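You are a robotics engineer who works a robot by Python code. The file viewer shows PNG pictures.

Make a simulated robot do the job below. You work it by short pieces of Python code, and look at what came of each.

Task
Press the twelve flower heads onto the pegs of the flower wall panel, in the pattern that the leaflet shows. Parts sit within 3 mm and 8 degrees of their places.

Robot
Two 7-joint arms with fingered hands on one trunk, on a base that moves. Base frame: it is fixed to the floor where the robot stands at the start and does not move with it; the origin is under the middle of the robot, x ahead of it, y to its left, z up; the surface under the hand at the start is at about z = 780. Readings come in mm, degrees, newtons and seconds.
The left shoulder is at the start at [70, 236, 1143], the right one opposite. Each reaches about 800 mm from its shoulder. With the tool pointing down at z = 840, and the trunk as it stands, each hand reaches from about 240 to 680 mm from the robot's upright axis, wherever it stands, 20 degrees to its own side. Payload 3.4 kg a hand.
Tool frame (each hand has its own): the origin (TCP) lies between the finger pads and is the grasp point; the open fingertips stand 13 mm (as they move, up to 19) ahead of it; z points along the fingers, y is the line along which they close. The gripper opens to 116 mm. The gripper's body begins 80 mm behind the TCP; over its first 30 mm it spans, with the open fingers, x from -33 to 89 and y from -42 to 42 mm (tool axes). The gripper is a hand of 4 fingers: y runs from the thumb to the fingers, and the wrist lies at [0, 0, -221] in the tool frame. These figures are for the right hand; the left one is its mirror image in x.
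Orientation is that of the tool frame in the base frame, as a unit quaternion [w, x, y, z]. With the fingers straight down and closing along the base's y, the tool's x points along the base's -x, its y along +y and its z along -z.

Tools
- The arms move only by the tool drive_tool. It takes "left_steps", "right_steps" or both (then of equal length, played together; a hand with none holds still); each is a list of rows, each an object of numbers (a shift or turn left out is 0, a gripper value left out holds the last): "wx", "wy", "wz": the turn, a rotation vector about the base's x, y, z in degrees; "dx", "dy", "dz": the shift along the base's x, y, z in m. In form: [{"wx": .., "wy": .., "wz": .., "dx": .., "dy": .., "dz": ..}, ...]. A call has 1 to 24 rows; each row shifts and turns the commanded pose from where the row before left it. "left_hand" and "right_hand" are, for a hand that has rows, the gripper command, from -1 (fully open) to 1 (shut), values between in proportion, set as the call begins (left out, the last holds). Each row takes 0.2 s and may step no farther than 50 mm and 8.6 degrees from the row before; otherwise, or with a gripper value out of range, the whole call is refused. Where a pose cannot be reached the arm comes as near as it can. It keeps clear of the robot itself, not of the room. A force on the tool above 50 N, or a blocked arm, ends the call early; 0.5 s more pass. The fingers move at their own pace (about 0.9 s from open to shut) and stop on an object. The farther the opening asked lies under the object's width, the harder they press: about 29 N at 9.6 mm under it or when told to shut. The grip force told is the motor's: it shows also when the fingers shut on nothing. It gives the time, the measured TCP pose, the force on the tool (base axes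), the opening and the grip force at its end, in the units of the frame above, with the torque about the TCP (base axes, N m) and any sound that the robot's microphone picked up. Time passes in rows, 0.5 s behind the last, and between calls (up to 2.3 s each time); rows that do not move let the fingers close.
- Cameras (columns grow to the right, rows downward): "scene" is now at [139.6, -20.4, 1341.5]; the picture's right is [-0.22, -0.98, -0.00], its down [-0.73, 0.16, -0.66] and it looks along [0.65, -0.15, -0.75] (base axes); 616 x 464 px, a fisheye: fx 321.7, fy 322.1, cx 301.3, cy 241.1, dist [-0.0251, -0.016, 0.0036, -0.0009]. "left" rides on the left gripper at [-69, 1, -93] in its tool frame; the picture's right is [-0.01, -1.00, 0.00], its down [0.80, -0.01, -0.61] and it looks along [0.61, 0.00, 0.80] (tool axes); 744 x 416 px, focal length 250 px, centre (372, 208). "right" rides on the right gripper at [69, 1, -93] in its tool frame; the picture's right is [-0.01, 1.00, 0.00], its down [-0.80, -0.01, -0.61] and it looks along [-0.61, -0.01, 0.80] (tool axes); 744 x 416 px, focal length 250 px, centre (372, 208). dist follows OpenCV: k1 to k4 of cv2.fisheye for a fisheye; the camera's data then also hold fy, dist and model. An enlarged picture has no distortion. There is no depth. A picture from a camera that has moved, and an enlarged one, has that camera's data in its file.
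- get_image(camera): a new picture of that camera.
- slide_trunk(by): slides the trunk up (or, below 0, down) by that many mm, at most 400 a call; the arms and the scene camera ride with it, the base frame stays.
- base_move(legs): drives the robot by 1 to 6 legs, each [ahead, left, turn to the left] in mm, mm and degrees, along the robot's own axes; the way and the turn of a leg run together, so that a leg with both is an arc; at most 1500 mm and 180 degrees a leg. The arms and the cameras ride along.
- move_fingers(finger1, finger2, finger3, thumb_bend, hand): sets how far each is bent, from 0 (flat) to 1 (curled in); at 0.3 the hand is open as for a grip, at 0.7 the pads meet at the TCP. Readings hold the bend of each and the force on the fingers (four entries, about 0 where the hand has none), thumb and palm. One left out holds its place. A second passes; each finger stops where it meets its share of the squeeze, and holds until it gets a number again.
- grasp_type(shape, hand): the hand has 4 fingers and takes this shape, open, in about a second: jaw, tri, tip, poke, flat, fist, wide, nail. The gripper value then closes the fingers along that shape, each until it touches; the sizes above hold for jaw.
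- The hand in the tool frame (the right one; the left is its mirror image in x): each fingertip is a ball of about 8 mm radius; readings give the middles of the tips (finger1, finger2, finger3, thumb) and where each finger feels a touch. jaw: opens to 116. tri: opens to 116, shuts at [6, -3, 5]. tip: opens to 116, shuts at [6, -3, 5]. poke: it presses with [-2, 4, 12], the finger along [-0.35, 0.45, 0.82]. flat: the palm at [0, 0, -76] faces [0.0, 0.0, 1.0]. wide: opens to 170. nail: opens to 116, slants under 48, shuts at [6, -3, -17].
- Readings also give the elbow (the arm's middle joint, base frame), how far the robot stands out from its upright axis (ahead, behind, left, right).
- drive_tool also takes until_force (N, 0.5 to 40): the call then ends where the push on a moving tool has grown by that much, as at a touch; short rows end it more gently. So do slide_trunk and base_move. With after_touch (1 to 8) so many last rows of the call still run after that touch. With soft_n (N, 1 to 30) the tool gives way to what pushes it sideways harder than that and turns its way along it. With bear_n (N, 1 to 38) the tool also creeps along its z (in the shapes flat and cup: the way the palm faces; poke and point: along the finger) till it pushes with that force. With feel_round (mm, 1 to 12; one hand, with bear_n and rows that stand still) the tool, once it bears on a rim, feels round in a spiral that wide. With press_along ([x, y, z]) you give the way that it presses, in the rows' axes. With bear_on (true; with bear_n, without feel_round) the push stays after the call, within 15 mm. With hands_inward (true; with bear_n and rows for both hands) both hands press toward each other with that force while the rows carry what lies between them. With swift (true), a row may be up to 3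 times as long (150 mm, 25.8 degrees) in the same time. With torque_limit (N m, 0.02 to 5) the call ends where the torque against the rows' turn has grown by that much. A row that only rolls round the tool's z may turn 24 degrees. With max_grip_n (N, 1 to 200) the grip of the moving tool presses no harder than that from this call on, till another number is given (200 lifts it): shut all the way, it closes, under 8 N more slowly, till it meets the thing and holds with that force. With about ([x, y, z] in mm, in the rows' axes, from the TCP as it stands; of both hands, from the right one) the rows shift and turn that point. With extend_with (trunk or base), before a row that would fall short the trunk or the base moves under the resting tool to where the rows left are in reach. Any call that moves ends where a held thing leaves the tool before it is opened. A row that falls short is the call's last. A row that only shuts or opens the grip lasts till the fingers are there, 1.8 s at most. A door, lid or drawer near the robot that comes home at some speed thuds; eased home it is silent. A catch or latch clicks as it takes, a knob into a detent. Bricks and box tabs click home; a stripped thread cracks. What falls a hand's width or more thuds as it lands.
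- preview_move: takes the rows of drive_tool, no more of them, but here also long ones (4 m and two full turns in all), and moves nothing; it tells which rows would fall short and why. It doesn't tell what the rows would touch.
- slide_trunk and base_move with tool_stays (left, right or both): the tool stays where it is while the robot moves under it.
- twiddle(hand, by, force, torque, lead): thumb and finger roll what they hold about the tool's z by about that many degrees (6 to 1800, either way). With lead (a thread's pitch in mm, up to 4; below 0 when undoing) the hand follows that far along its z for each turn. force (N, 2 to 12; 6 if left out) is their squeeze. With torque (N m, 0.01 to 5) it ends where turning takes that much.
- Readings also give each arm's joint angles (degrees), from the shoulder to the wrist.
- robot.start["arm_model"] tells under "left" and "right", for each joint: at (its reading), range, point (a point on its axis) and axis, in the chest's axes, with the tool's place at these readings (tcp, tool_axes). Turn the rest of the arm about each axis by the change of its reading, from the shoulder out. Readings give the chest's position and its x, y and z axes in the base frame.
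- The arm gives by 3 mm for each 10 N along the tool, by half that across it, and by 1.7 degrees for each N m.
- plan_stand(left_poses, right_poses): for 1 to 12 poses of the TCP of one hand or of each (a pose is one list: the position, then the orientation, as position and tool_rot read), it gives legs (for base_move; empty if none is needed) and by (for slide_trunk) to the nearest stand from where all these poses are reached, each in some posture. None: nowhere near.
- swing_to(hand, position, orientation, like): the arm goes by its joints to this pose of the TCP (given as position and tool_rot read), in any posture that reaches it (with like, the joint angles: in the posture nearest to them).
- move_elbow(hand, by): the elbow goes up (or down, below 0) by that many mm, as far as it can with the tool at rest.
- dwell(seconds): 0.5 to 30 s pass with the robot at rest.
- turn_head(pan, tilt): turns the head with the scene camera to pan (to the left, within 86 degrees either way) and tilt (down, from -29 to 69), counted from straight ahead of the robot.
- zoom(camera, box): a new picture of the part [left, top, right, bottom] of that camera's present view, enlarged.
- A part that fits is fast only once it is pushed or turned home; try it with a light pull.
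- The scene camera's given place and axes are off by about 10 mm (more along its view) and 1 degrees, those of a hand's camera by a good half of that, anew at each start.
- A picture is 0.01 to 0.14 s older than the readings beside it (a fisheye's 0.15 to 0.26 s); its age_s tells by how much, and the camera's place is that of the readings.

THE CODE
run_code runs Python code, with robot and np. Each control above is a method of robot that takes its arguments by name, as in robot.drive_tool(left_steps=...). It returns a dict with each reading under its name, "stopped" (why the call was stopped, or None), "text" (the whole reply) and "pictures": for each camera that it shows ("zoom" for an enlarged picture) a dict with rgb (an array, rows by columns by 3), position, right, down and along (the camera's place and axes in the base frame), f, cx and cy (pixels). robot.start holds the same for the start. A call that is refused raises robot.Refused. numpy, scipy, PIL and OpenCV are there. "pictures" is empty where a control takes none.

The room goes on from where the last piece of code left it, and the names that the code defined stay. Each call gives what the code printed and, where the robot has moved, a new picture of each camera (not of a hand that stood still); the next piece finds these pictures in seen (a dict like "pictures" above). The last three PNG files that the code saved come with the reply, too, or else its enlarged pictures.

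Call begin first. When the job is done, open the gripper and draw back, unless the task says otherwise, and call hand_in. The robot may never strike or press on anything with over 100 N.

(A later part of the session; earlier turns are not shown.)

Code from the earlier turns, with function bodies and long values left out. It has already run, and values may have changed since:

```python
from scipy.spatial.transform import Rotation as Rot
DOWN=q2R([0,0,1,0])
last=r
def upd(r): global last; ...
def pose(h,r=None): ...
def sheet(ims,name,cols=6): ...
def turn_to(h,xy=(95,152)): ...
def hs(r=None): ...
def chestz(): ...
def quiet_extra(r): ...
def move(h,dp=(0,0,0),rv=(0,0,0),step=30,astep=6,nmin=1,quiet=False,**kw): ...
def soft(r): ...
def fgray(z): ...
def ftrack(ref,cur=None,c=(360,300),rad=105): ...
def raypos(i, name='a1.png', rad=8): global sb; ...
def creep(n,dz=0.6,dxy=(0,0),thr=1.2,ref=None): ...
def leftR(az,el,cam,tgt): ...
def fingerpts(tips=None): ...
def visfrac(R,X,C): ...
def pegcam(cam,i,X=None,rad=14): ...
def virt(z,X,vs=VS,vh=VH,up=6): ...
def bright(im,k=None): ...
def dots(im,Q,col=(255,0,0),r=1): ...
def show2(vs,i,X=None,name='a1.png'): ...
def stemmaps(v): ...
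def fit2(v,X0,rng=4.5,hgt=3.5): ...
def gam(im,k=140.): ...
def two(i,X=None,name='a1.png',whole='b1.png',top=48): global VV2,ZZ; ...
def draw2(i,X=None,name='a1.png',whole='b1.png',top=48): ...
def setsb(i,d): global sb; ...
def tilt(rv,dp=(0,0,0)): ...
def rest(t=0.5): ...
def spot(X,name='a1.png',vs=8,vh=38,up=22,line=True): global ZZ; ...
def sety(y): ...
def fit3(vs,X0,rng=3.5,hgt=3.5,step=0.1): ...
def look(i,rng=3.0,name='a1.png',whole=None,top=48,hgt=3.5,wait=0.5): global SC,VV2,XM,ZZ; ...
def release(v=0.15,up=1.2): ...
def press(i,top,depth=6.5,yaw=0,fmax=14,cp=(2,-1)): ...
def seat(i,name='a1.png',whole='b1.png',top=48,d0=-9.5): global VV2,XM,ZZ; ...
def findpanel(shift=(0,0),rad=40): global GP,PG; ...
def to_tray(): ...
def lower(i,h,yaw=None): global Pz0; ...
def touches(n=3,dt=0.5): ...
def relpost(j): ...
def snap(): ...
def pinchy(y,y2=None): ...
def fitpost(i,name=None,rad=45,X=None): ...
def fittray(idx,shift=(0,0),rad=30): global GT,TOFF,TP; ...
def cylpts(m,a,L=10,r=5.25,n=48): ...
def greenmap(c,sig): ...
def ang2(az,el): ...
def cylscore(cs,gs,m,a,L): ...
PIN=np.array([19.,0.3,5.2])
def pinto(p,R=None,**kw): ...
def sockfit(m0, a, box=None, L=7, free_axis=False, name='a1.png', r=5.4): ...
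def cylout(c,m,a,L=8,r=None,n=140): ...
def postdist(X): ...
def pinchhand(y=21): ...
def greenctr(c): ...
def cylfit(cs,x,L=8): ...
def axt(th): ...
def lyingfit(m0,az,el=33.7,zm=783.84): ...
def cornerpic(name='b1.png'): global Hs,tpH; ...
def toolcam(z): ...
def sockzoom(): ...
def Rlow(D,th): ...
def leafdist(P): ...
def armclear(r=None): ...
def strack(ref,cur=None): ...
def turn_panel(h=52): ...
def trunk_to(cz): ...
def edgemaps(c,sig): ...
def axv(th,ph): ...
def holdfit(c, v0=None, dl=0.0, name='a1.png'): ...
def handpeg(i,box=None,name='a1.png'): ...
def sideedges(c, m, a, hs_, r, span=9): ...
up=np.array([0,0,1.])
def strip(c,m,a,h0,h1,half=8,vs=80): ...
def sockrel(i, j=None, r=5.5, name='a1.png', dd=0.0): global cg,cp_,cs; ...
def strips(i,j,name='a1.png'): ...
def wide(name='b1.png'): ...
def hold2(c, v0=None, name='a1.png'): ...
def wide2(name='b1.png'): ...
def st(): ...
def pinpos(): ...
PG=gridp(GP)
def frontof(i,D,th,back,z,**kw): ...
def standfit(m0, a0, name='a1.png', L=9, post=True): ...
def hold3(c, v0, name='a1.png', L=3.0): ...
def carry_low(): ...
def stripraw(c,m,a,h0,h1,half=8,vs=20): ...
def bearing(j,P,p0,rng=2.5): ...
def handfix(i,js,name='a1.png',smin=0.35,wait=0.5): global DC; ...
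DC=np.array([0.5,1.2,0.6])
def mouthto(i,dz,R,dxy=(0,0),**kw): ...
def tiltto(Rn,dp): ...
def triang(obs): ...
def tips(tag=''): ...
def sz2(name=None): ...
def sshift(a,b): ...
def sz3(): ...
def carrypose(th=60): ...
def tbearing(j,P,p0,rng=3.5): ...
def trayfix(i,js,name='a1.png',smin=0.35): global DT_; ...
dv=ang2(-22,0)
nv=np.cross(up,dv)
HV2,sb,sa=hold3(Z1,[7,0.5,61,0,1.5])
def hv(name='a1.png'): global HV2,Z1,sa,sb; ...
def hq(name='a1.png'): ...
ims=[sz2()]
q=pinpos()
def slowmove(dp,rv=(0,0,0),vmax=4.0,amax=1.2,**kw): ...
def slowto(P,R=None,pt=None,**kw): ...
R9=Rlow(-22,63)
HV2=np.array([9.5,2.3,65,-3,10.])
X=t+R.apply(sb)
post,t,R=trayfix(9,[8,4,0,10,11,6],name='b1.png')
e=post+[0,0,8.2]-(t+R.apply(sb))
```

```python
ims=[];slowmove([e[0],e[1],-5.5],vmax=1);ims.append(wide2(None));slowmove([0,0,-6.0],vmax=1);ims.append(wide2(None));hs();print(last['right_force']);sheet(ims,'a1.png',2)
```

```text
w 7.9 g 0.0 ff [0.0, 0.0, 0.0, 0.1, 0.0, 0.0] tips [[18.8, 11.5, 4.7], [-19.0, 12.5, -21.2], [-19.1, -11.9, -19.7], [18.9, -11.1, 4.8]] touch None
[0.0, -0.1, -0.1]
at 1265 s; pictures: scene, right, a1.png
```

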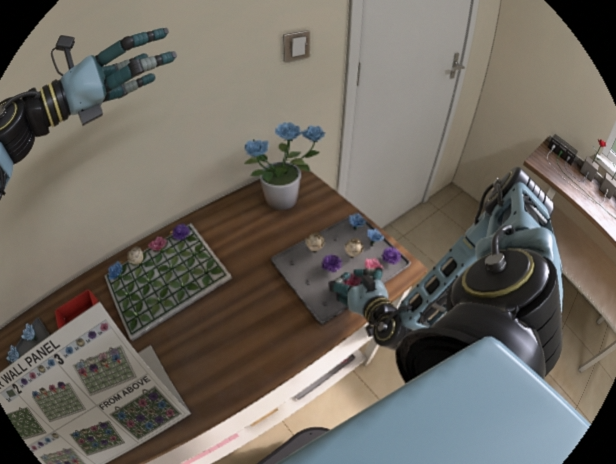

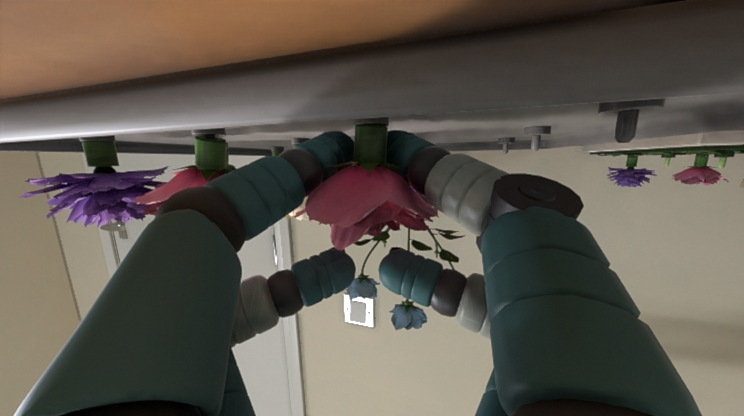

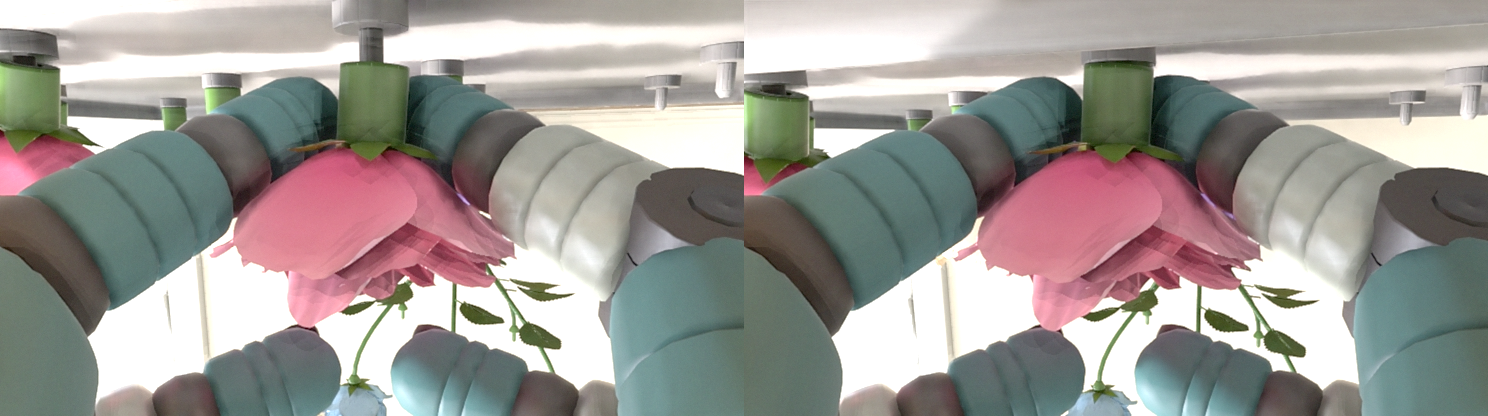

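```python
def repos(dp,Rn=None,**kw):
    p,R=pose('right');Rn=Rn or R;return slowmove(R.apply(PIN)-Rn.apply(PIN)+dp,(Rn*R.inv()).as_rotvec(degrees=True),vmax=1.5,amax=.6,**kw)
pinchy(16.5);repos(-9.3*dv+2.0*nv+[0,0,-1.0],Rlow(-22,61));rest()
mw,aw,pw=standfit(post,up,name='c1.png');print('dl',(pw-mw)@dv-0.4,'lat',(pw-mw)@nv);sz2('a1.png')
```

```text
w 16.4 g 0.0 ff [0.0, 0.1, 0.0, 0.0, 0.0, 0.0] tips [[19.0, 14.9, 4.2], [-19.0, 12.5, -21.2], [-19.1, -11.9, -19.7], [18.7, -16.8, 4.2]] touch None
stand v [-0.41  0.46  0.64  0.06 -0.9 ] score 0.90 mouth [ 448.74 -229.49  787.86] axis [-0.01  0.01  1.  ] pinch-mouth [-0.32  0.3   6.39]
dl -0.8091071770118775 lat 0.15302628466662554
at 1269 s; pictures: scene, right, c1.png, a1.png
```

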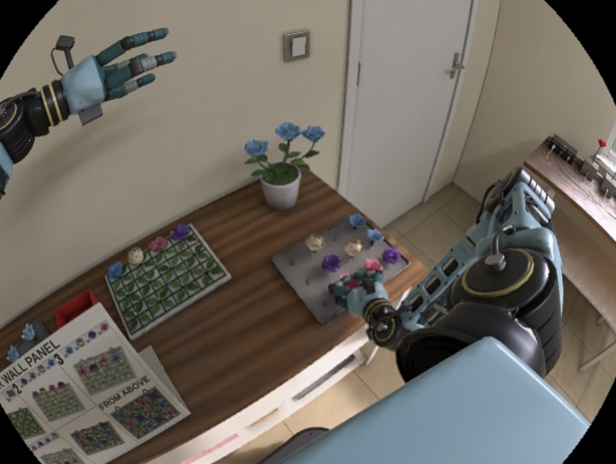

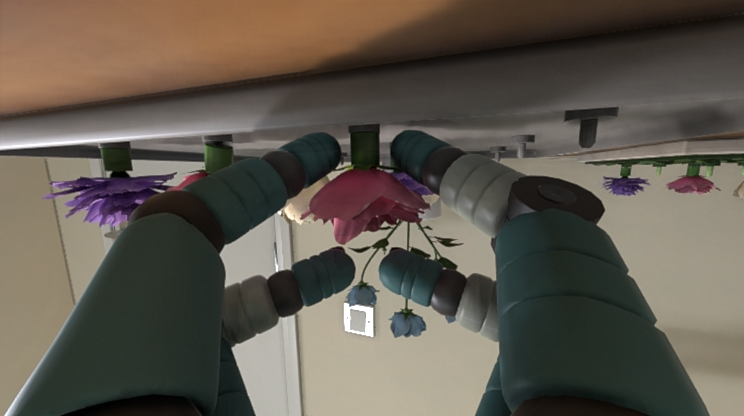

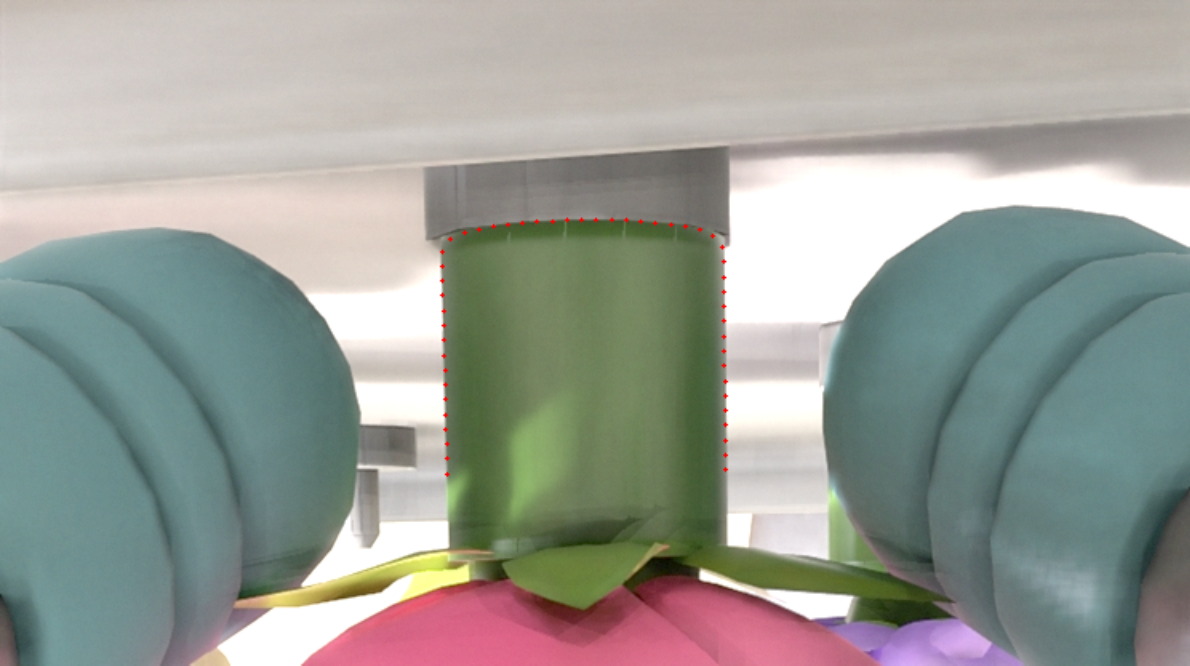

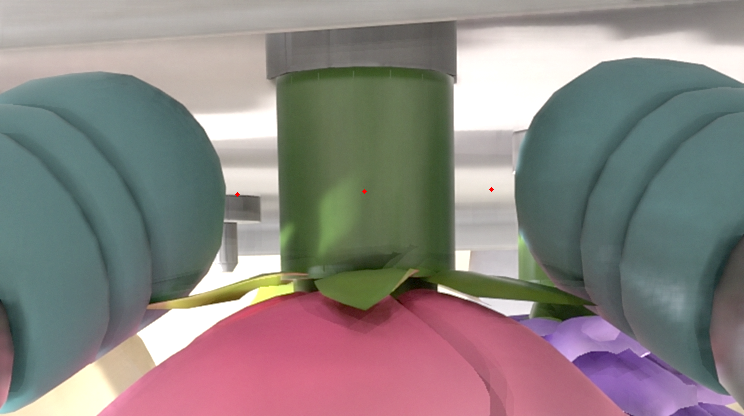

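```python
slowmove(-0.5*nv,vmax=1);upd(robot.drive_tool(right_steps=[{}],max_grip_n=4))
for y in(13.5,12,10.2):pinchy(y)
HV2=np.array([7,0.8,62,0,-0.5]);ims=[sz2()]
slowmove([0,0,4],vmax=1);hq();ims.append(sz2())
slowmove([0,0,7],vmax=1.5);hq();ims.append(sz2());rest(6);hq();ims.append(sz2());sheet(ims,'b1.png',2)
```

```text
w 12.9 g 0.1 ff [0.0, 0.1, 0.0, 0.0, 0.2, 0.0] tips [[19.5, 14.2, 4.6], [-19.0, 12.5, -21.2], [-19.1, -11.9, -19.7], [18.9, -13.7, 4.4]] touch None
w 10.8 g 0.1 ff [0.2, 0.0, 0.0, 0.0, 0.1, 0.1] tips [[18.3, 13.0, 5.0], [-19.0, 12.5, -21.2], [-19.1, -11.9, -19.7], [18.8, -12.6, 4.7]] touch None
w 8.4 g 1.8 ff [1.7, 0.0, 0.1, 0.0, 1.8, 0.0] tips [[18.8, 12.0, 4.8], [-19.0, 12.5, -21.2], [-19.1, -11.9, -19.7], [18.8, -10.4, 5.3]] touch [[17.3, 6.9, 4.7], None, None, [17.7, -4.2, 4.4]]
w 8.4 g 1.6 ff [1.9, 0.1, 0.0, 0.0, 1.8, 0.0] tips [[18.9, 13.1, 5.0], [-19.0, 12.5, -21.2], [-19.1, -11.9, -19.7], [18.8, -10.4, 5.3]] touch [[18.3, 5.9, 5.0], None, None, [18.1, -4.2, 5.5]]
   hold h0 7.99 y 1.26 theta 63.0 roll 1.9 dl -0.34 score 0.81 mouth [25.66  0.99  8.53]
w 8.4 g 1.5 ff [1.9, 0.0, 0.0, 0.1, 1.9, 0.1] tips [[18.9, 13.1, 5.0], [-19.0, 12.5, -21.2], [-19.1, -11.9, -19.7], [18.8, -10.4, 5.3]] touch [[17.9, 6.3, 5.6], None, None, [18.3, -3.4, 4.9]]
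   hold h0 8.06 y 1.23 theta 62.8 roll 1.6 dl -1.15 score 0.76 mouth [25.34  1.01  9.31]
w 8.4 g 2.4 ff [1.9, 0.0, 0.1, 0.0, 1.9, 0.1] tips [[18.9, 13.1, 5.0], [-19.0, 12.5, -21.2], [-19.1, -11.9, -19.7], [18.8, -10.4, 5.3]] touch [[18.5, 6.3, 5.9], None, None, [17.6, -3.9, 5.4]]
   hold h0 8.06 y 1.23 theta 62.9 roll 1.6 dl -1.12 score 0.75 mouth [25.36  1.    9.27]
at 1282 s; pictures: scene, right, a1.png, b1.png
```

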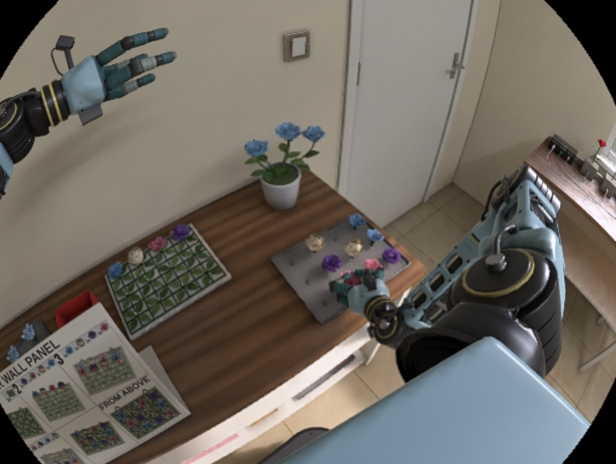

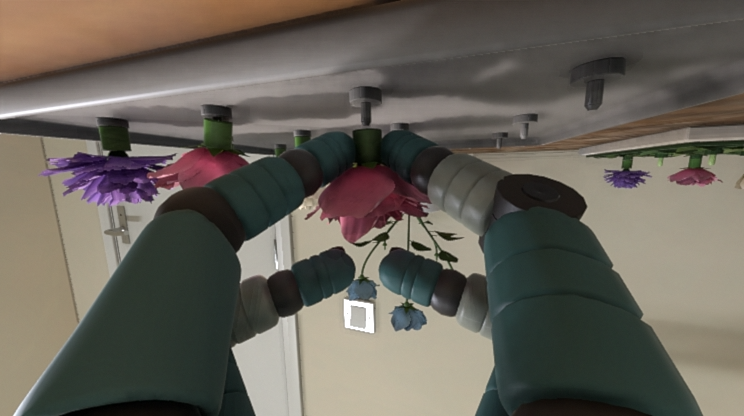

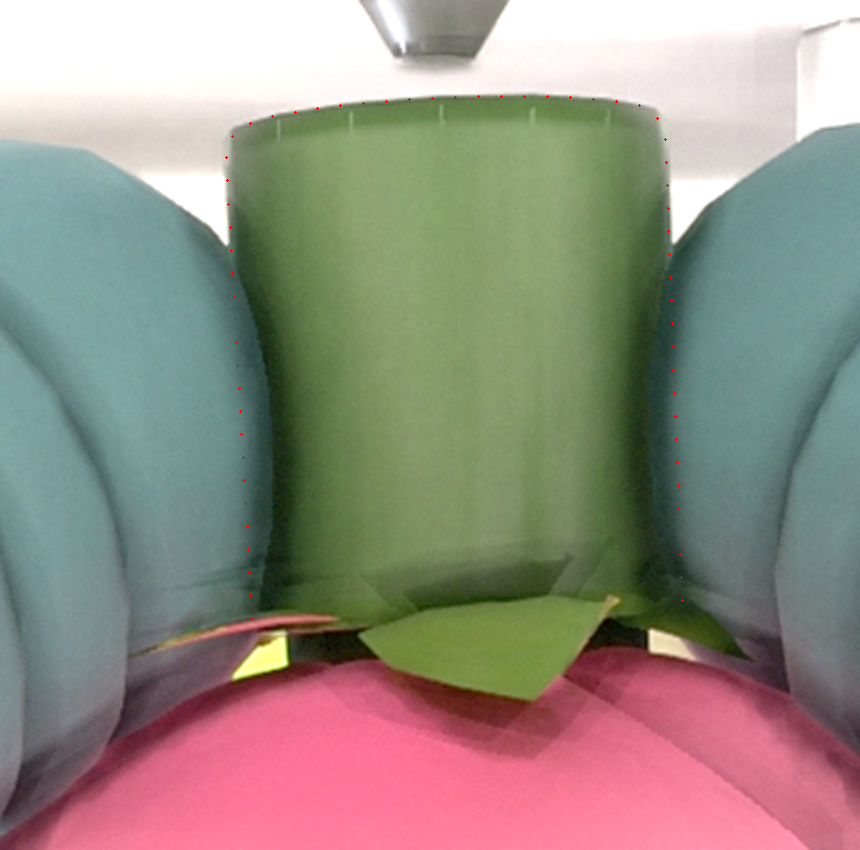

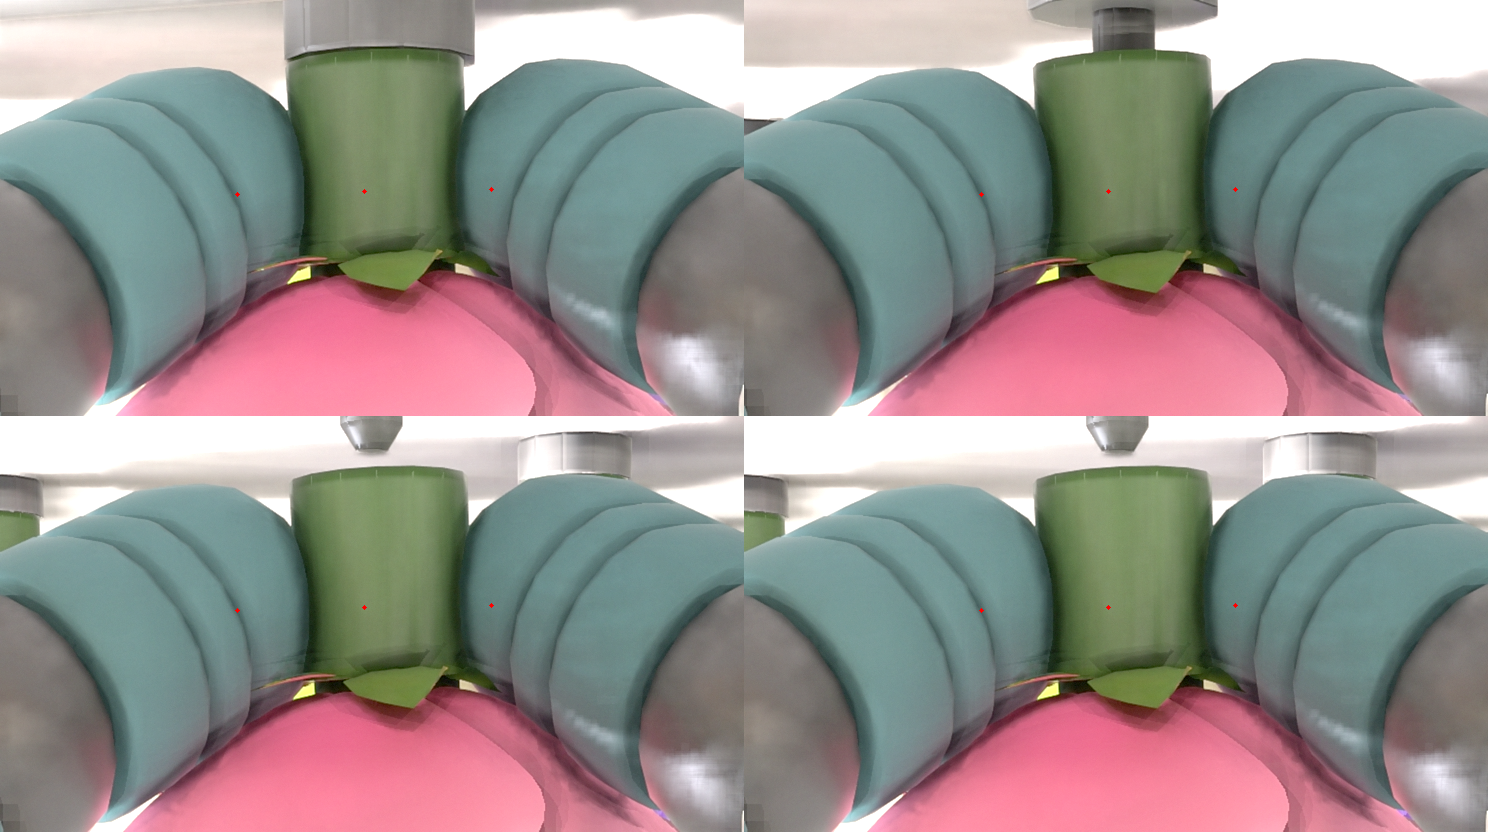

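```python
slowmove([0,0,15],vmax=3);soft(upd(robot.slide_trunk(by=80.)));hq();print(pinpos(),chestz())
soft(turn_to(45));hq();armclear();print(pinpos(),(pose('right')[1]*DOWN.inv()).as_euler('zyx',degrees=True));upd(robot.turn_head(pan=-52,tilt=45))
```

```text
w 8.4 g 2.3 ff [1.9, 0.0, 0.0, 0.0, 2.0, 0.0] tips [[18.9, 13.1, 5.0], [-19.0, 12.5, -21.2], [-19.1, -11.9, -19.7], [18.8, -10.4, 5.3]] touch [[18.3, 5.9, 5.0], None, None, [17.8, -4.3, 5.7]]
   hold h0 7.99 y 1.26 theta 63.6 roll 1.7 dl -0.42 score 0.88 mouth [25.67  1.02  8.52]
[ 449.43 -228.17  900.55] 1309.8
base [99.1, 152.4, 45.3] None ['right_touch: [[18.8, 5.7, 4.9], -, -, [18.3, -3.7, 5.2]]']
w 8.3 g 1.7 ff [1.8, 0.1, 0.0, 0.1, 1.8, 0.1] tips [[18.9, 13.1, 5.0], [-19.0, 12.5, -21.2], [-19.1, -11.9, -19.7], [18.8, -10.4, 5.3]] touch [[18.8, 5.7, 4.9], None, None, [18.3, -3.7, 5.2]]
   hold h0 7.98 y 1.22 theta 63.6 roll 1.7 dl -0.55 score 0.84 mouth [25.6   0.99  8.64]
   elbow [ 527.4 -131.2 1263.6] wrist [ 444.   43. 1025.] forearm-leaflet 213 joints [51.7, 83.2, -124.3, 126.9, -37.6, -75.8, 44.7]
[619.99 112.13 899.65] [ 38.79 -54.75  33.34]
at 1289 s; pictures: scene, right, left, a1.png
```

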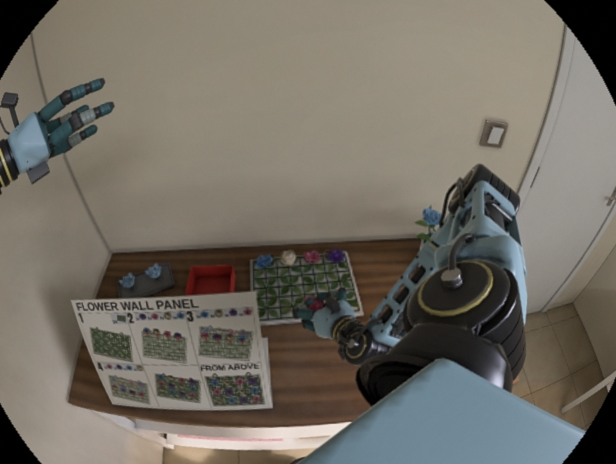

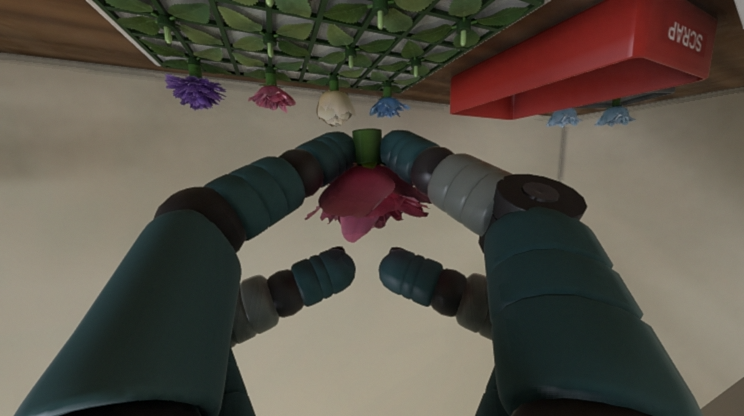

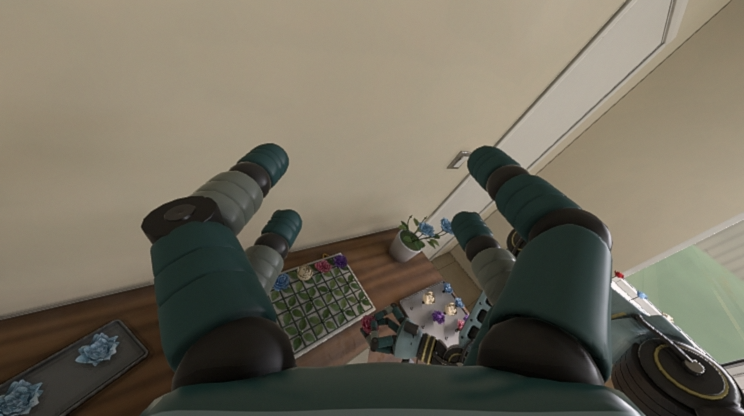

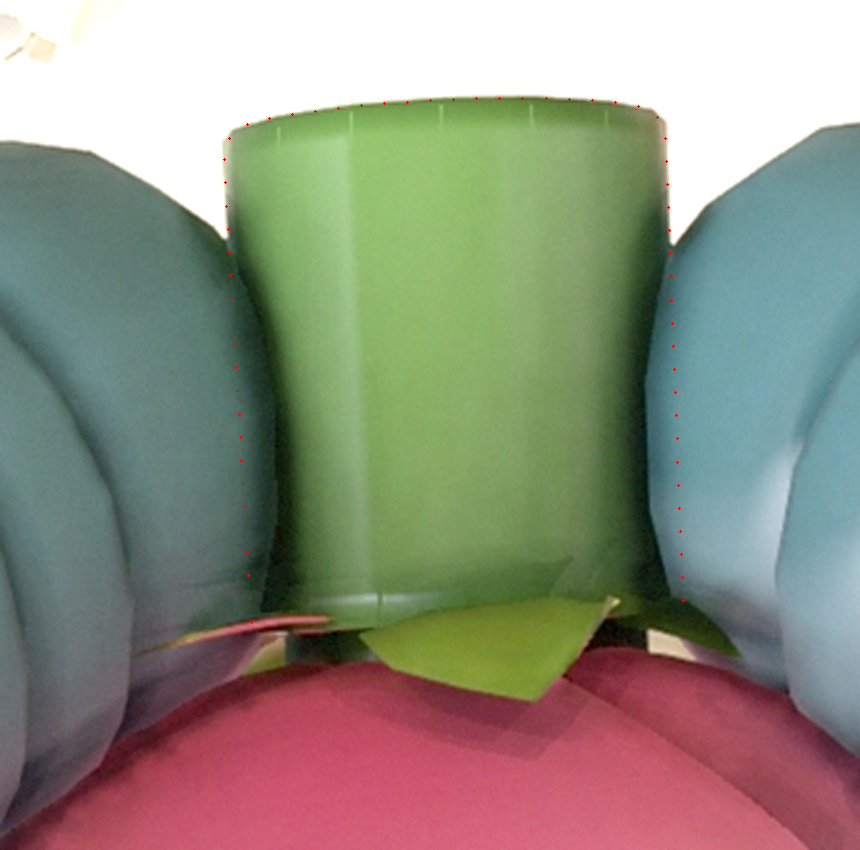

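```python
DP=26;R=Rlow(DP,62);dv=ang2(DP,0);nv=np.cross(up,dv)
slowto([690,140,870],R);hq();armclear()
slowto(PG[4]-DC+[-8,-20,35],R,pt=sb);hq();armclear()
slowto(PG[4]-DC+[0,0,12],R,pt=sb,vmax=3);hq('b1.png');armclear();d=handfix(4,[0,1,5,8])
```

```text
w 8.3 g 1.9 ff [1.8, 0.0, 0.1, 0.1, 1.8, 0.0] tips [[18.9, 13.1, 5.0], [-19.0, 12.5, -21.2], [-19.1, -11.9, -19.7], [18.8, -10.4, 5.3]] touch [[18.3, 5.4, 4.7], None, None, [18.1, -4.1, 4.2]]
   hold h0 7.99 y 1.22 theta 63.6 roll 1.7 dl -0.66 score 0.84 mouth [25.56  0.99  8.74]
   elbow [ 540.2 -111.8 1249.2] wrist [519.  57. 993.] forearm-leaflet 167 joints [53.3, 77.8, -119.7, 110.8, -37.5, -61.8, 48.1]
w 8.3 g 2.6 ff [1.7, 0.0, 0.0, 0.0, 1.9, 0.0] tips [[18.9, 13.1, 5.0], [-19.0, 12.5, -21.2], [-19.1, -11.9, -19.7], [18.8, -10.4, 5.3]] touch [[18.0, 5.8, 5.2], None, None, [18.1, -3.4, 4.8]]
   hold h0 7.96 y 1.21 theta 63.7 roll 1.7 dl -0.38 score 0.86 mouth [25.67  0.98  8.47]
   elbow [ 558.1  -59.  1227.7] wrist [591. 117. 976.] forearm-leaflet 107 joints [57.3, 65.8, -116.0, 93.3, -28.8, -52.3, 47.0]
w 8.3 g 2.1 ff [1.8, 0.0, 0.0, 0.0, 1.8, 0.0] tips [[18.9, 13.1, 5.0], [-19.0, 12.5, -21.2], [-19.1, -11.9, -19.7], [18.8, -10.4, 5.3]] touch [[17.4, 5.9, 4.8], None, None, [19.2, -4.5, 4.7]]
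   hold h0 7.99 y 1.22 theta 63.7 roll 1.7 dl -0.63 score 0.86 mouth [25.57  0.99  8.71]
   elbow [ 559.6  -32.  1208.6] wrist [598. 137. 952.] forearm-leaflet 96 joints [55.1, 58.8, -114.7, 84.7, -27.9, -51.0, 48.8]
   bearings [(4, -0.72, 0.82), (0, -0.24, 0.88), (1, 0.26, 0.85), (5, 0.16, 0.57)] res [ 0.02 -0.03 -0.01  0.01] e [-1.25  0.6  -0.38] tops [1.25, None, None, -0.25]
   MOUTH rel tip [-1.01 -0.23  8.85] along -1.01 left 0.22 DC [1.65 1.97 1.05]
at 1310 s; pictures: scene, right, b1.png, a1.png
```

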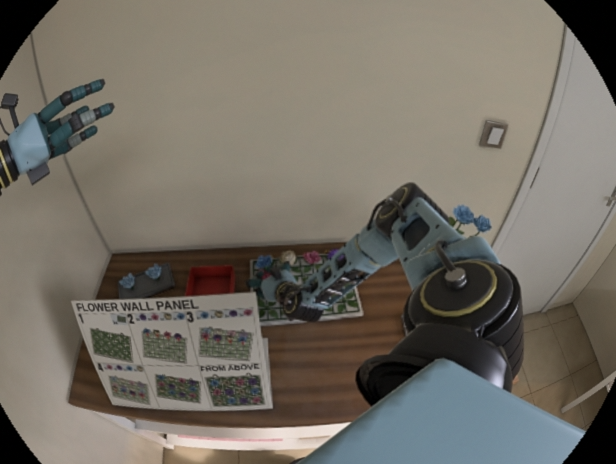

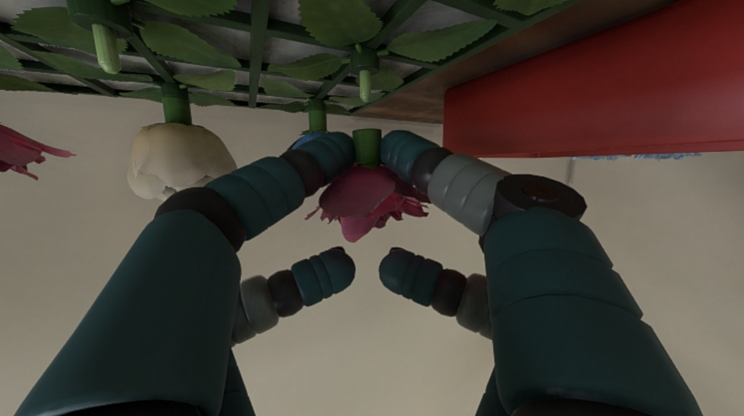

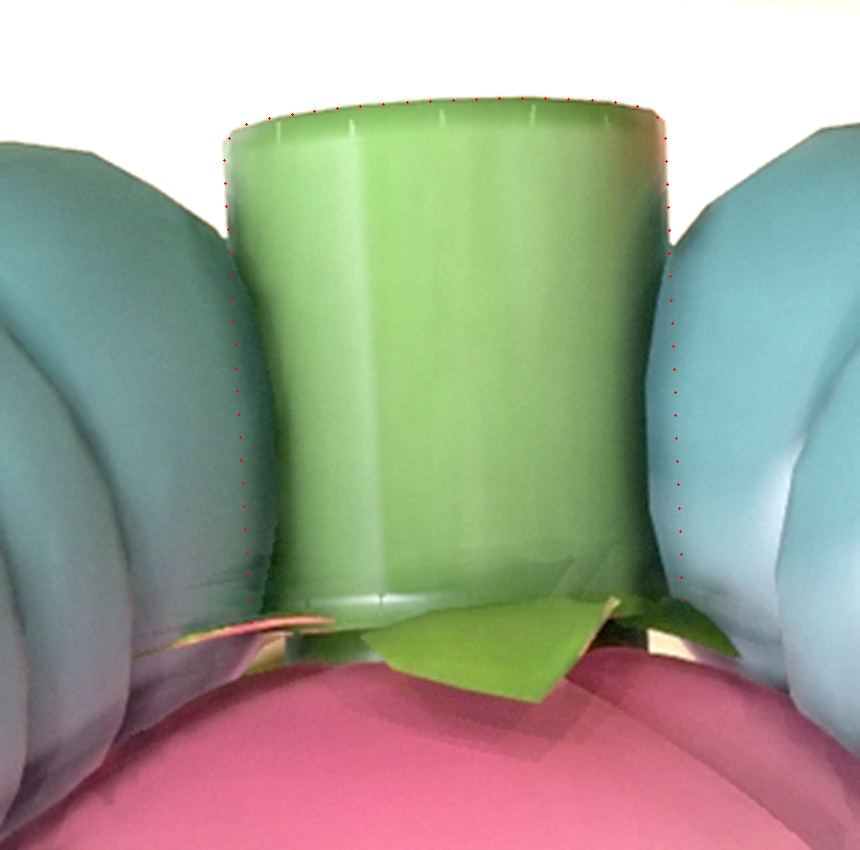

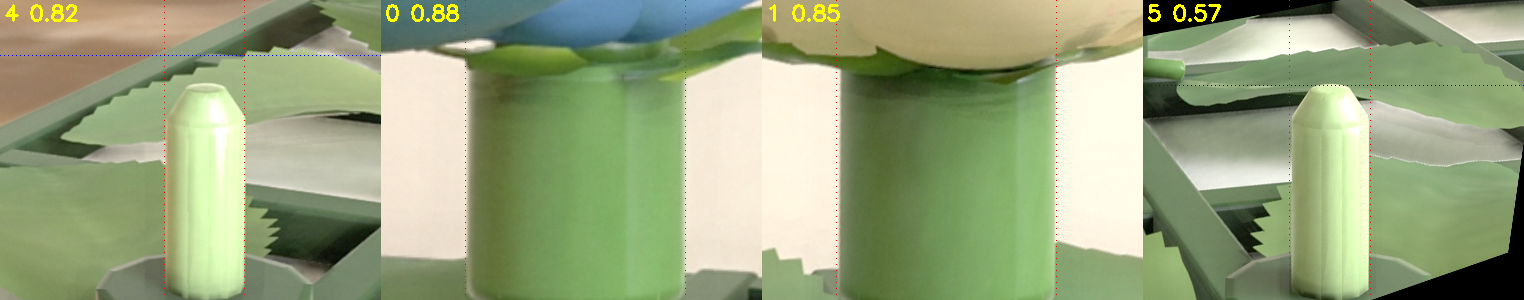

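```python
slowmove([-d[0],-d[1],-7.3],vmax=2);upd(robot.drive_tool(right_steps=[{}],max_grip_n=15));pinchy(9.7);rest();hq('b1.png');d=handfix(4,[0,1,5,8],wait=0);wide('c1.png')
```

```text
w 8.1 g 2.2 ff [2.2, 0.0, 0.1, 0.0, 2.2, 0.0] tips [[19.3, 13.6, 6.3], [-19.0, 12.5, -21.2], [-19.1, -11.9, -19.7], [19.3, -9.4, 4.7]] touch [[18.7, 6.5, 4.5], None, None, [17.9, -3.3, 4.5]]
w 8.0 g 2.3 ff [2.2, 0.0, 0.1, 0.1, 2.2, 0.0] tips [[18.6, 12.9, 6.2], [-19.0, 12.5, -21.2], [-19.1, -11.9, -19.7], [18.1, -9.7, 4.5]] touch [[19.7, 7.2, 4.8], None, None, [18.3, -3.6, 5.5]]
   hold h0 8.12 y 2.04 theta 66.9 roll 2.7 dl -1.43 score 0.88 mouth [25.61  1.67  9.1 ]
   bearings [(4, 0.32, 0.82), (0, 0.76, 0.84), (1, 1.04, 0.9), (5, 0.82, 0.68)] res [ 0.01 -0.03 -0.02  0.01] e [-0.68 -0.24 -0.41] tops [1.15, None, None, 0.95]
   MOUTH rel tip [0.1  1.23 3.3 ] along 0.59 left 1.08 DC [ 1.14  1.36 -0.1 ]
at 1313 s; pictures: scene, right, b1.png, a1.png, c1.png
```

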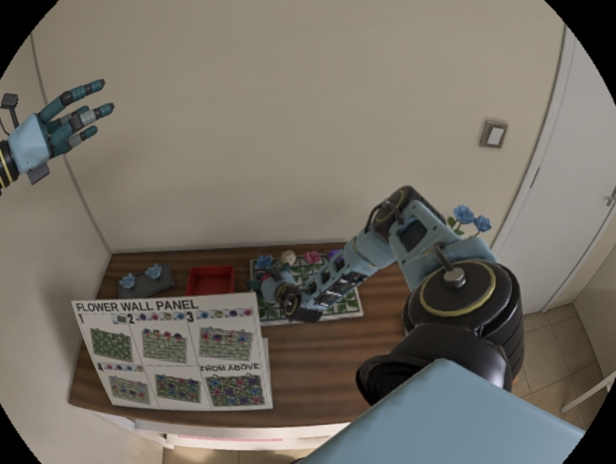

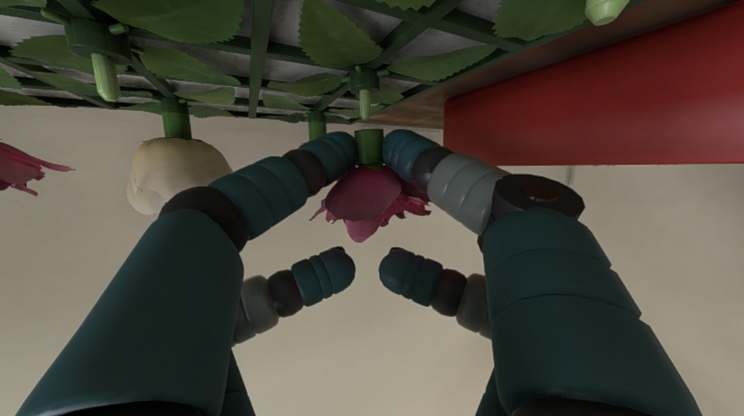

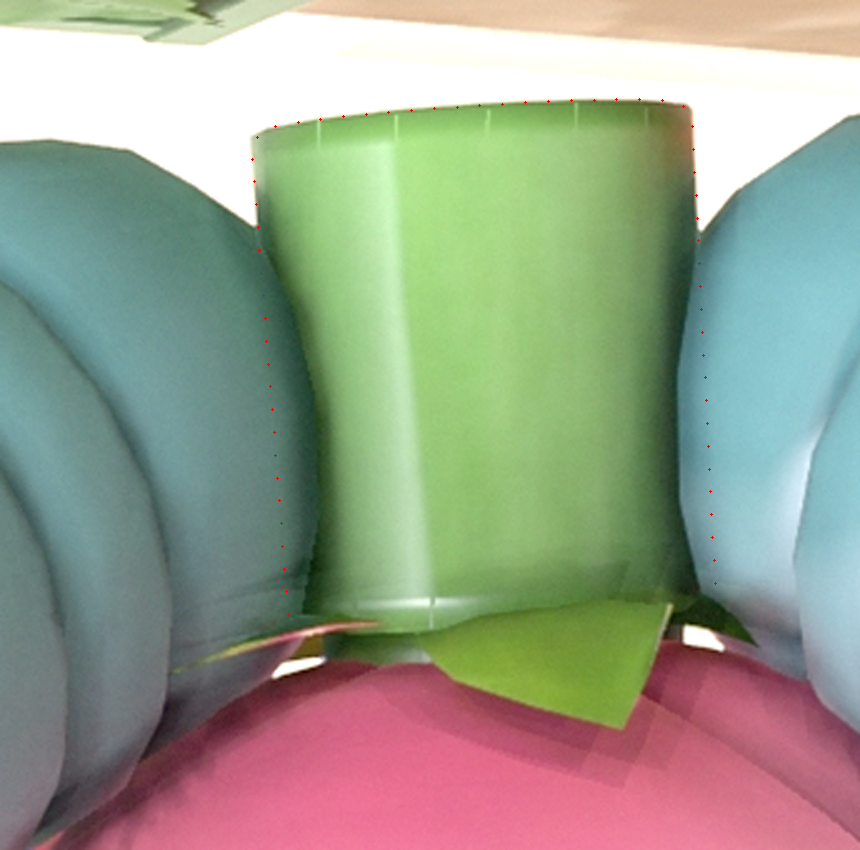

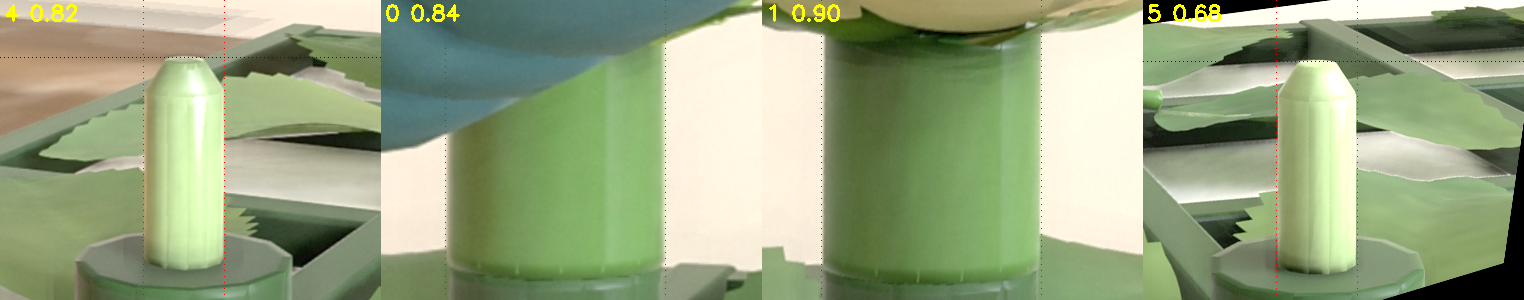

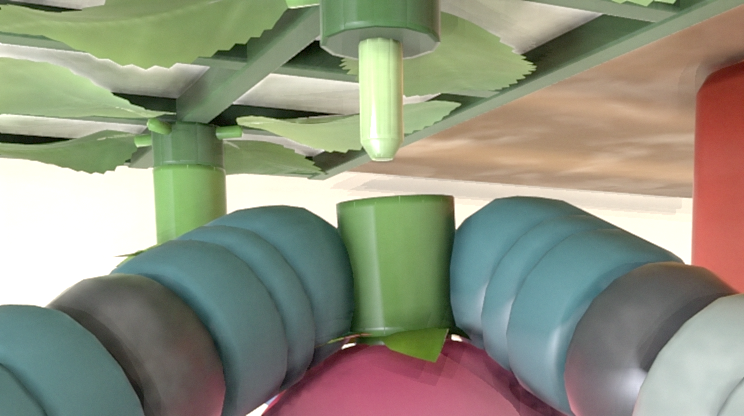

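```python
def adj(d,h,Rn=None):
    p,R=pose('right');Rn=Rn or R;return slowmove(R.apply(sb)-Rn.apply(sb)+[-d[0],-d[1],h-d[2]],(Rn*R.inv()).as_rotvec(degrees=True),vmax=1.2,amax=.5)
Rn=Rlow(DP,64);Rn=Rot.from_rotvec(np.radians(1.5)*dv*np.sign(Rn.apply(sa)@nv))*Rn;print(Rn.apply(sa)@dv,Rn.apply(sa)@nv)
adj(d,1.8,Rn);rest();hq('b1.png');d=handfix(4,[0,1,5,8],wait=0)
adj(d,0.6);rest();hq('b1.png');d=handfix(4,[0,1,5,8],wait=0);wide('c1.png')
```

```text
0.051061430293563956 0.02030168757236142
w 8.0 g 2.3 ff [2.2, 0.0, 0.1, 0.0, 2.2, 0.0] tips [[18.6, 12.9, 6.2], [-19.0, 12.5, -21.2], [-19.1, -11.9, -19.7], [18.1, -9.7, 4.5]] touch [[19.7, 7.2, 4.6], None, None, [17.5, -3.0, 5.4]]
   hold h0 8.14 y 2.05 theta 67.0 roll 2.7 dl -1.49 score 0.88 mouth [25.6   1.67  9.15]
   bearings [(4, -0.48, 0.69), (0, -0.4, 0.56), (1, -0.56, 0.92), (5, -0.72, 0.77), (8, 0.02, 0.81)] res [ 0.02 -0.02 -0.01 -0.   -0.  ] e [ 0.27  0.87 -0.21] tops [-1.35, None, None, -1.45, -1.3]
   MOUTH rel tip [ 0.49 -0.59  1.12] along 0.18 left -0.74 DC [1.51 2.04 1.25]
w 8.0 g 2.8 ff [2.1, 0.0, 0.0, 0.0, 2.2, 0.0] tips [[18.6, 12.9, 6.2], [-19.0, 12.5, -21.2], [-19.1, -11.9, -19.7], [18.1, -9.7, 4.5]] touch [[19.1, 7.4, 4.8], None, None, [17.5, -2.5, 4.5]]
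   hold h0 8.14 y 2.04 theta 67.0 roll 2.6 dl -1.46 score 0.88 mouth [25.61  1.67  9.12]
   bearings [(4, 0.06, 0.72), (0, 0.36, 0.55), (1, 0.26, 0.92), (5, -0.04, 0.77), (8, 0.08, 0.85)] res [ 0.   -0.05  0.    0.01  0.  ] e [ 0.06  0.43 -0.43] tops [-1.25, None, None, -1.35, -1.0]
   MOUTH rel tip [-0.22 -0.33  0.96] along -0.34 left -0.21 DC [1.76 2.08 2.5 ]
at 1317 s; pictures: scene, right, b1.png, a1.png, c1.png
```

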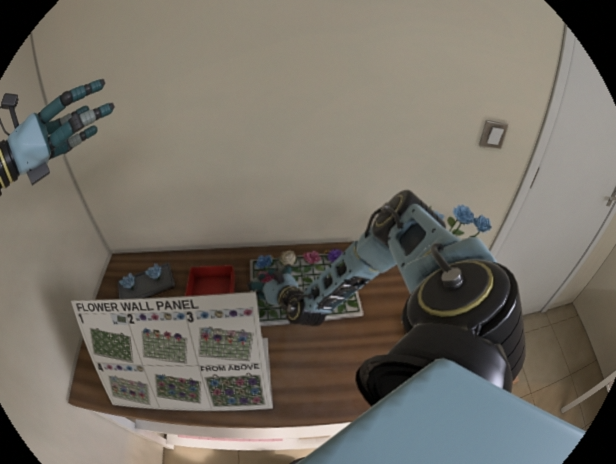

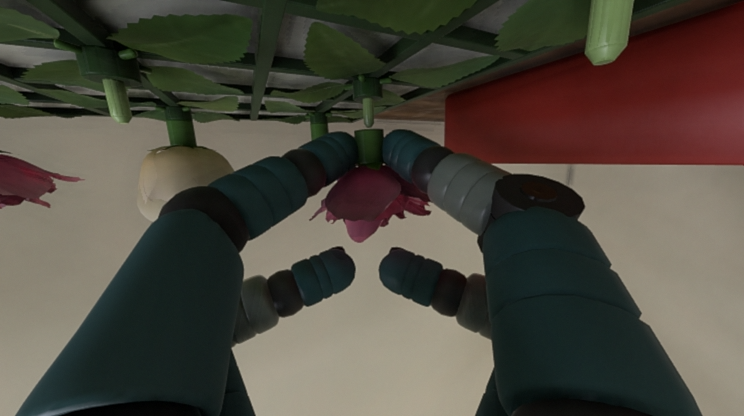

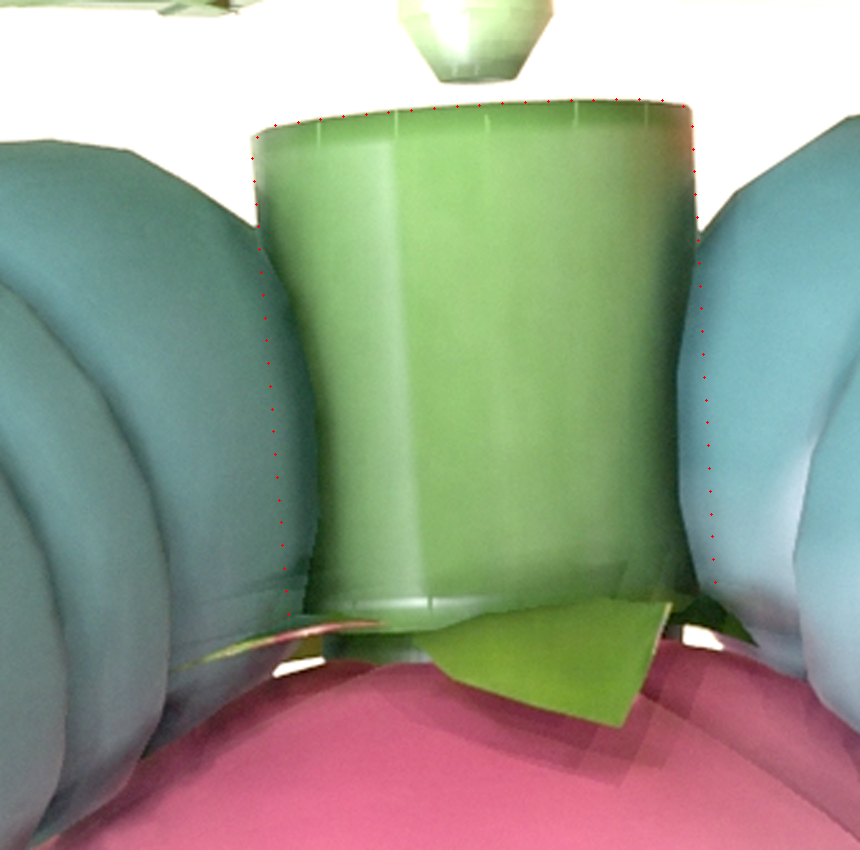

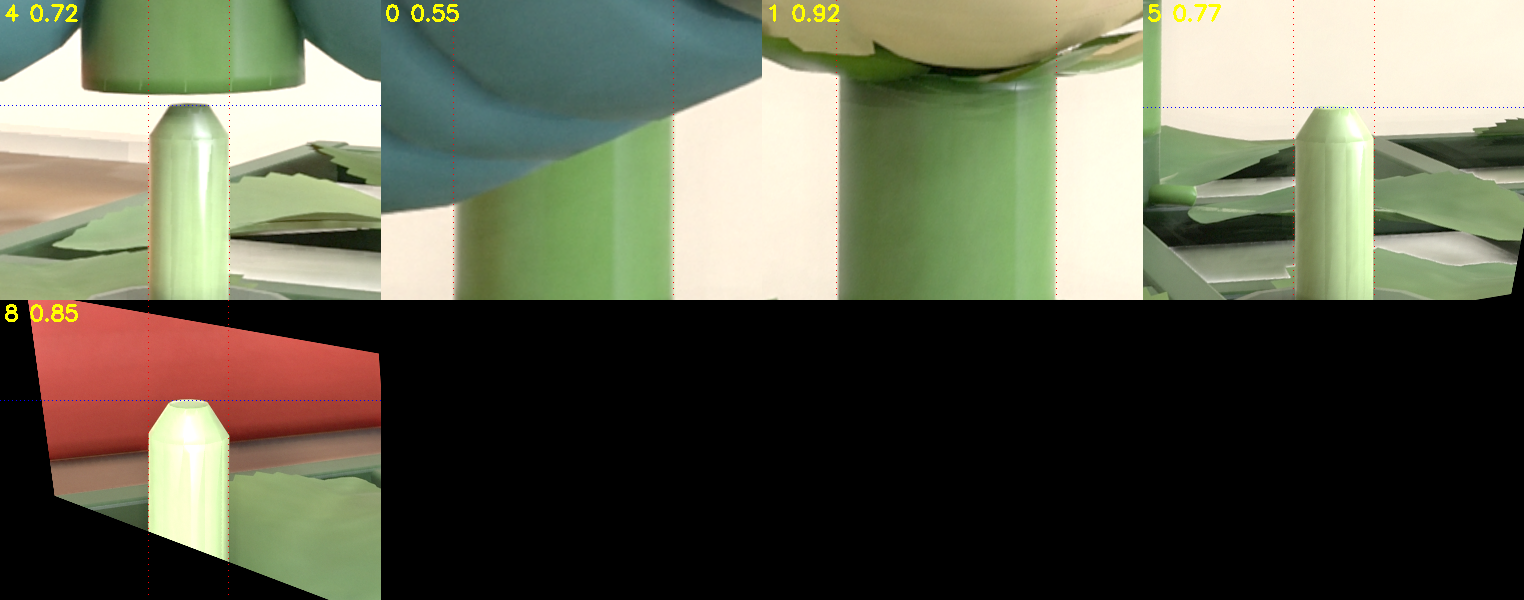

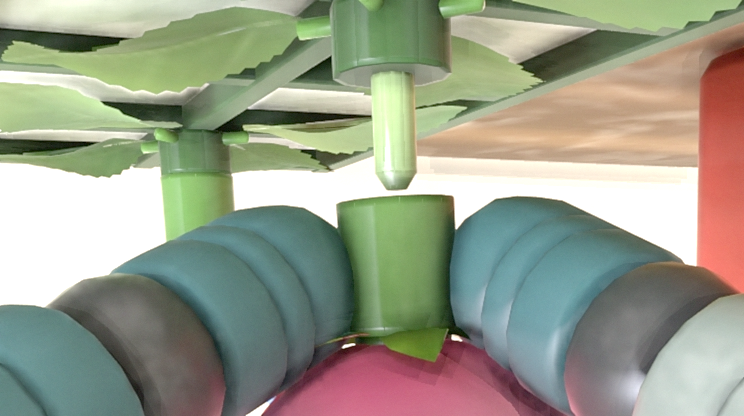

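```python
def wd():
    z=robot.zoom(camera='right',box=[290,85,440,190])['pictures']['zoom'];return gam(z['rgb'],130.)
ims=[];dxy=-d[:2]*0.8
for k in range(3):
    r=soft(move('right',(dxy[0]*(k==0),dxy[1]*(k==0),-1.3),step=0.65,quiet=True));print(last['right_finger forces'],last['right_force'],last.get('right_touch'));ims.append(wd())
    if last['right_finger forces'][0]<1.2 or r['stopped']:break
r=rest(0.5);print(r['right_mean force'],r['right_ft_torque']);ims.append(wd());sheet(ims,'a1.png',2)
```

```text
[2.2, 0.0, 0.0, 0.0, 2.2, 0.1] [0.2, 0.7, -0.1] [[18.3, 6.5, 5.5], None, None, [17.3, -3.2, 4.8]]
[2.2, 0.0, 0.0, 0.1, 2.1, 0.0] [1.4, -0.1, 0.0] [[18.8, 7.0, 5.8], None, None, [18.3, -3.2, 4.1]]
[2.3, 0.0, 0.1, 0.0, 2.1, 0.1] [-0.1, 0.0, 0.8] [[18.3, 6.5, 5.3], None, None, [17.8, -2.8, 5.1]]
[0.85, 0.38, 1.05] [0.01, -0.02, -0.04]
at 1319 s; pictures: scene, right, a1.png
```

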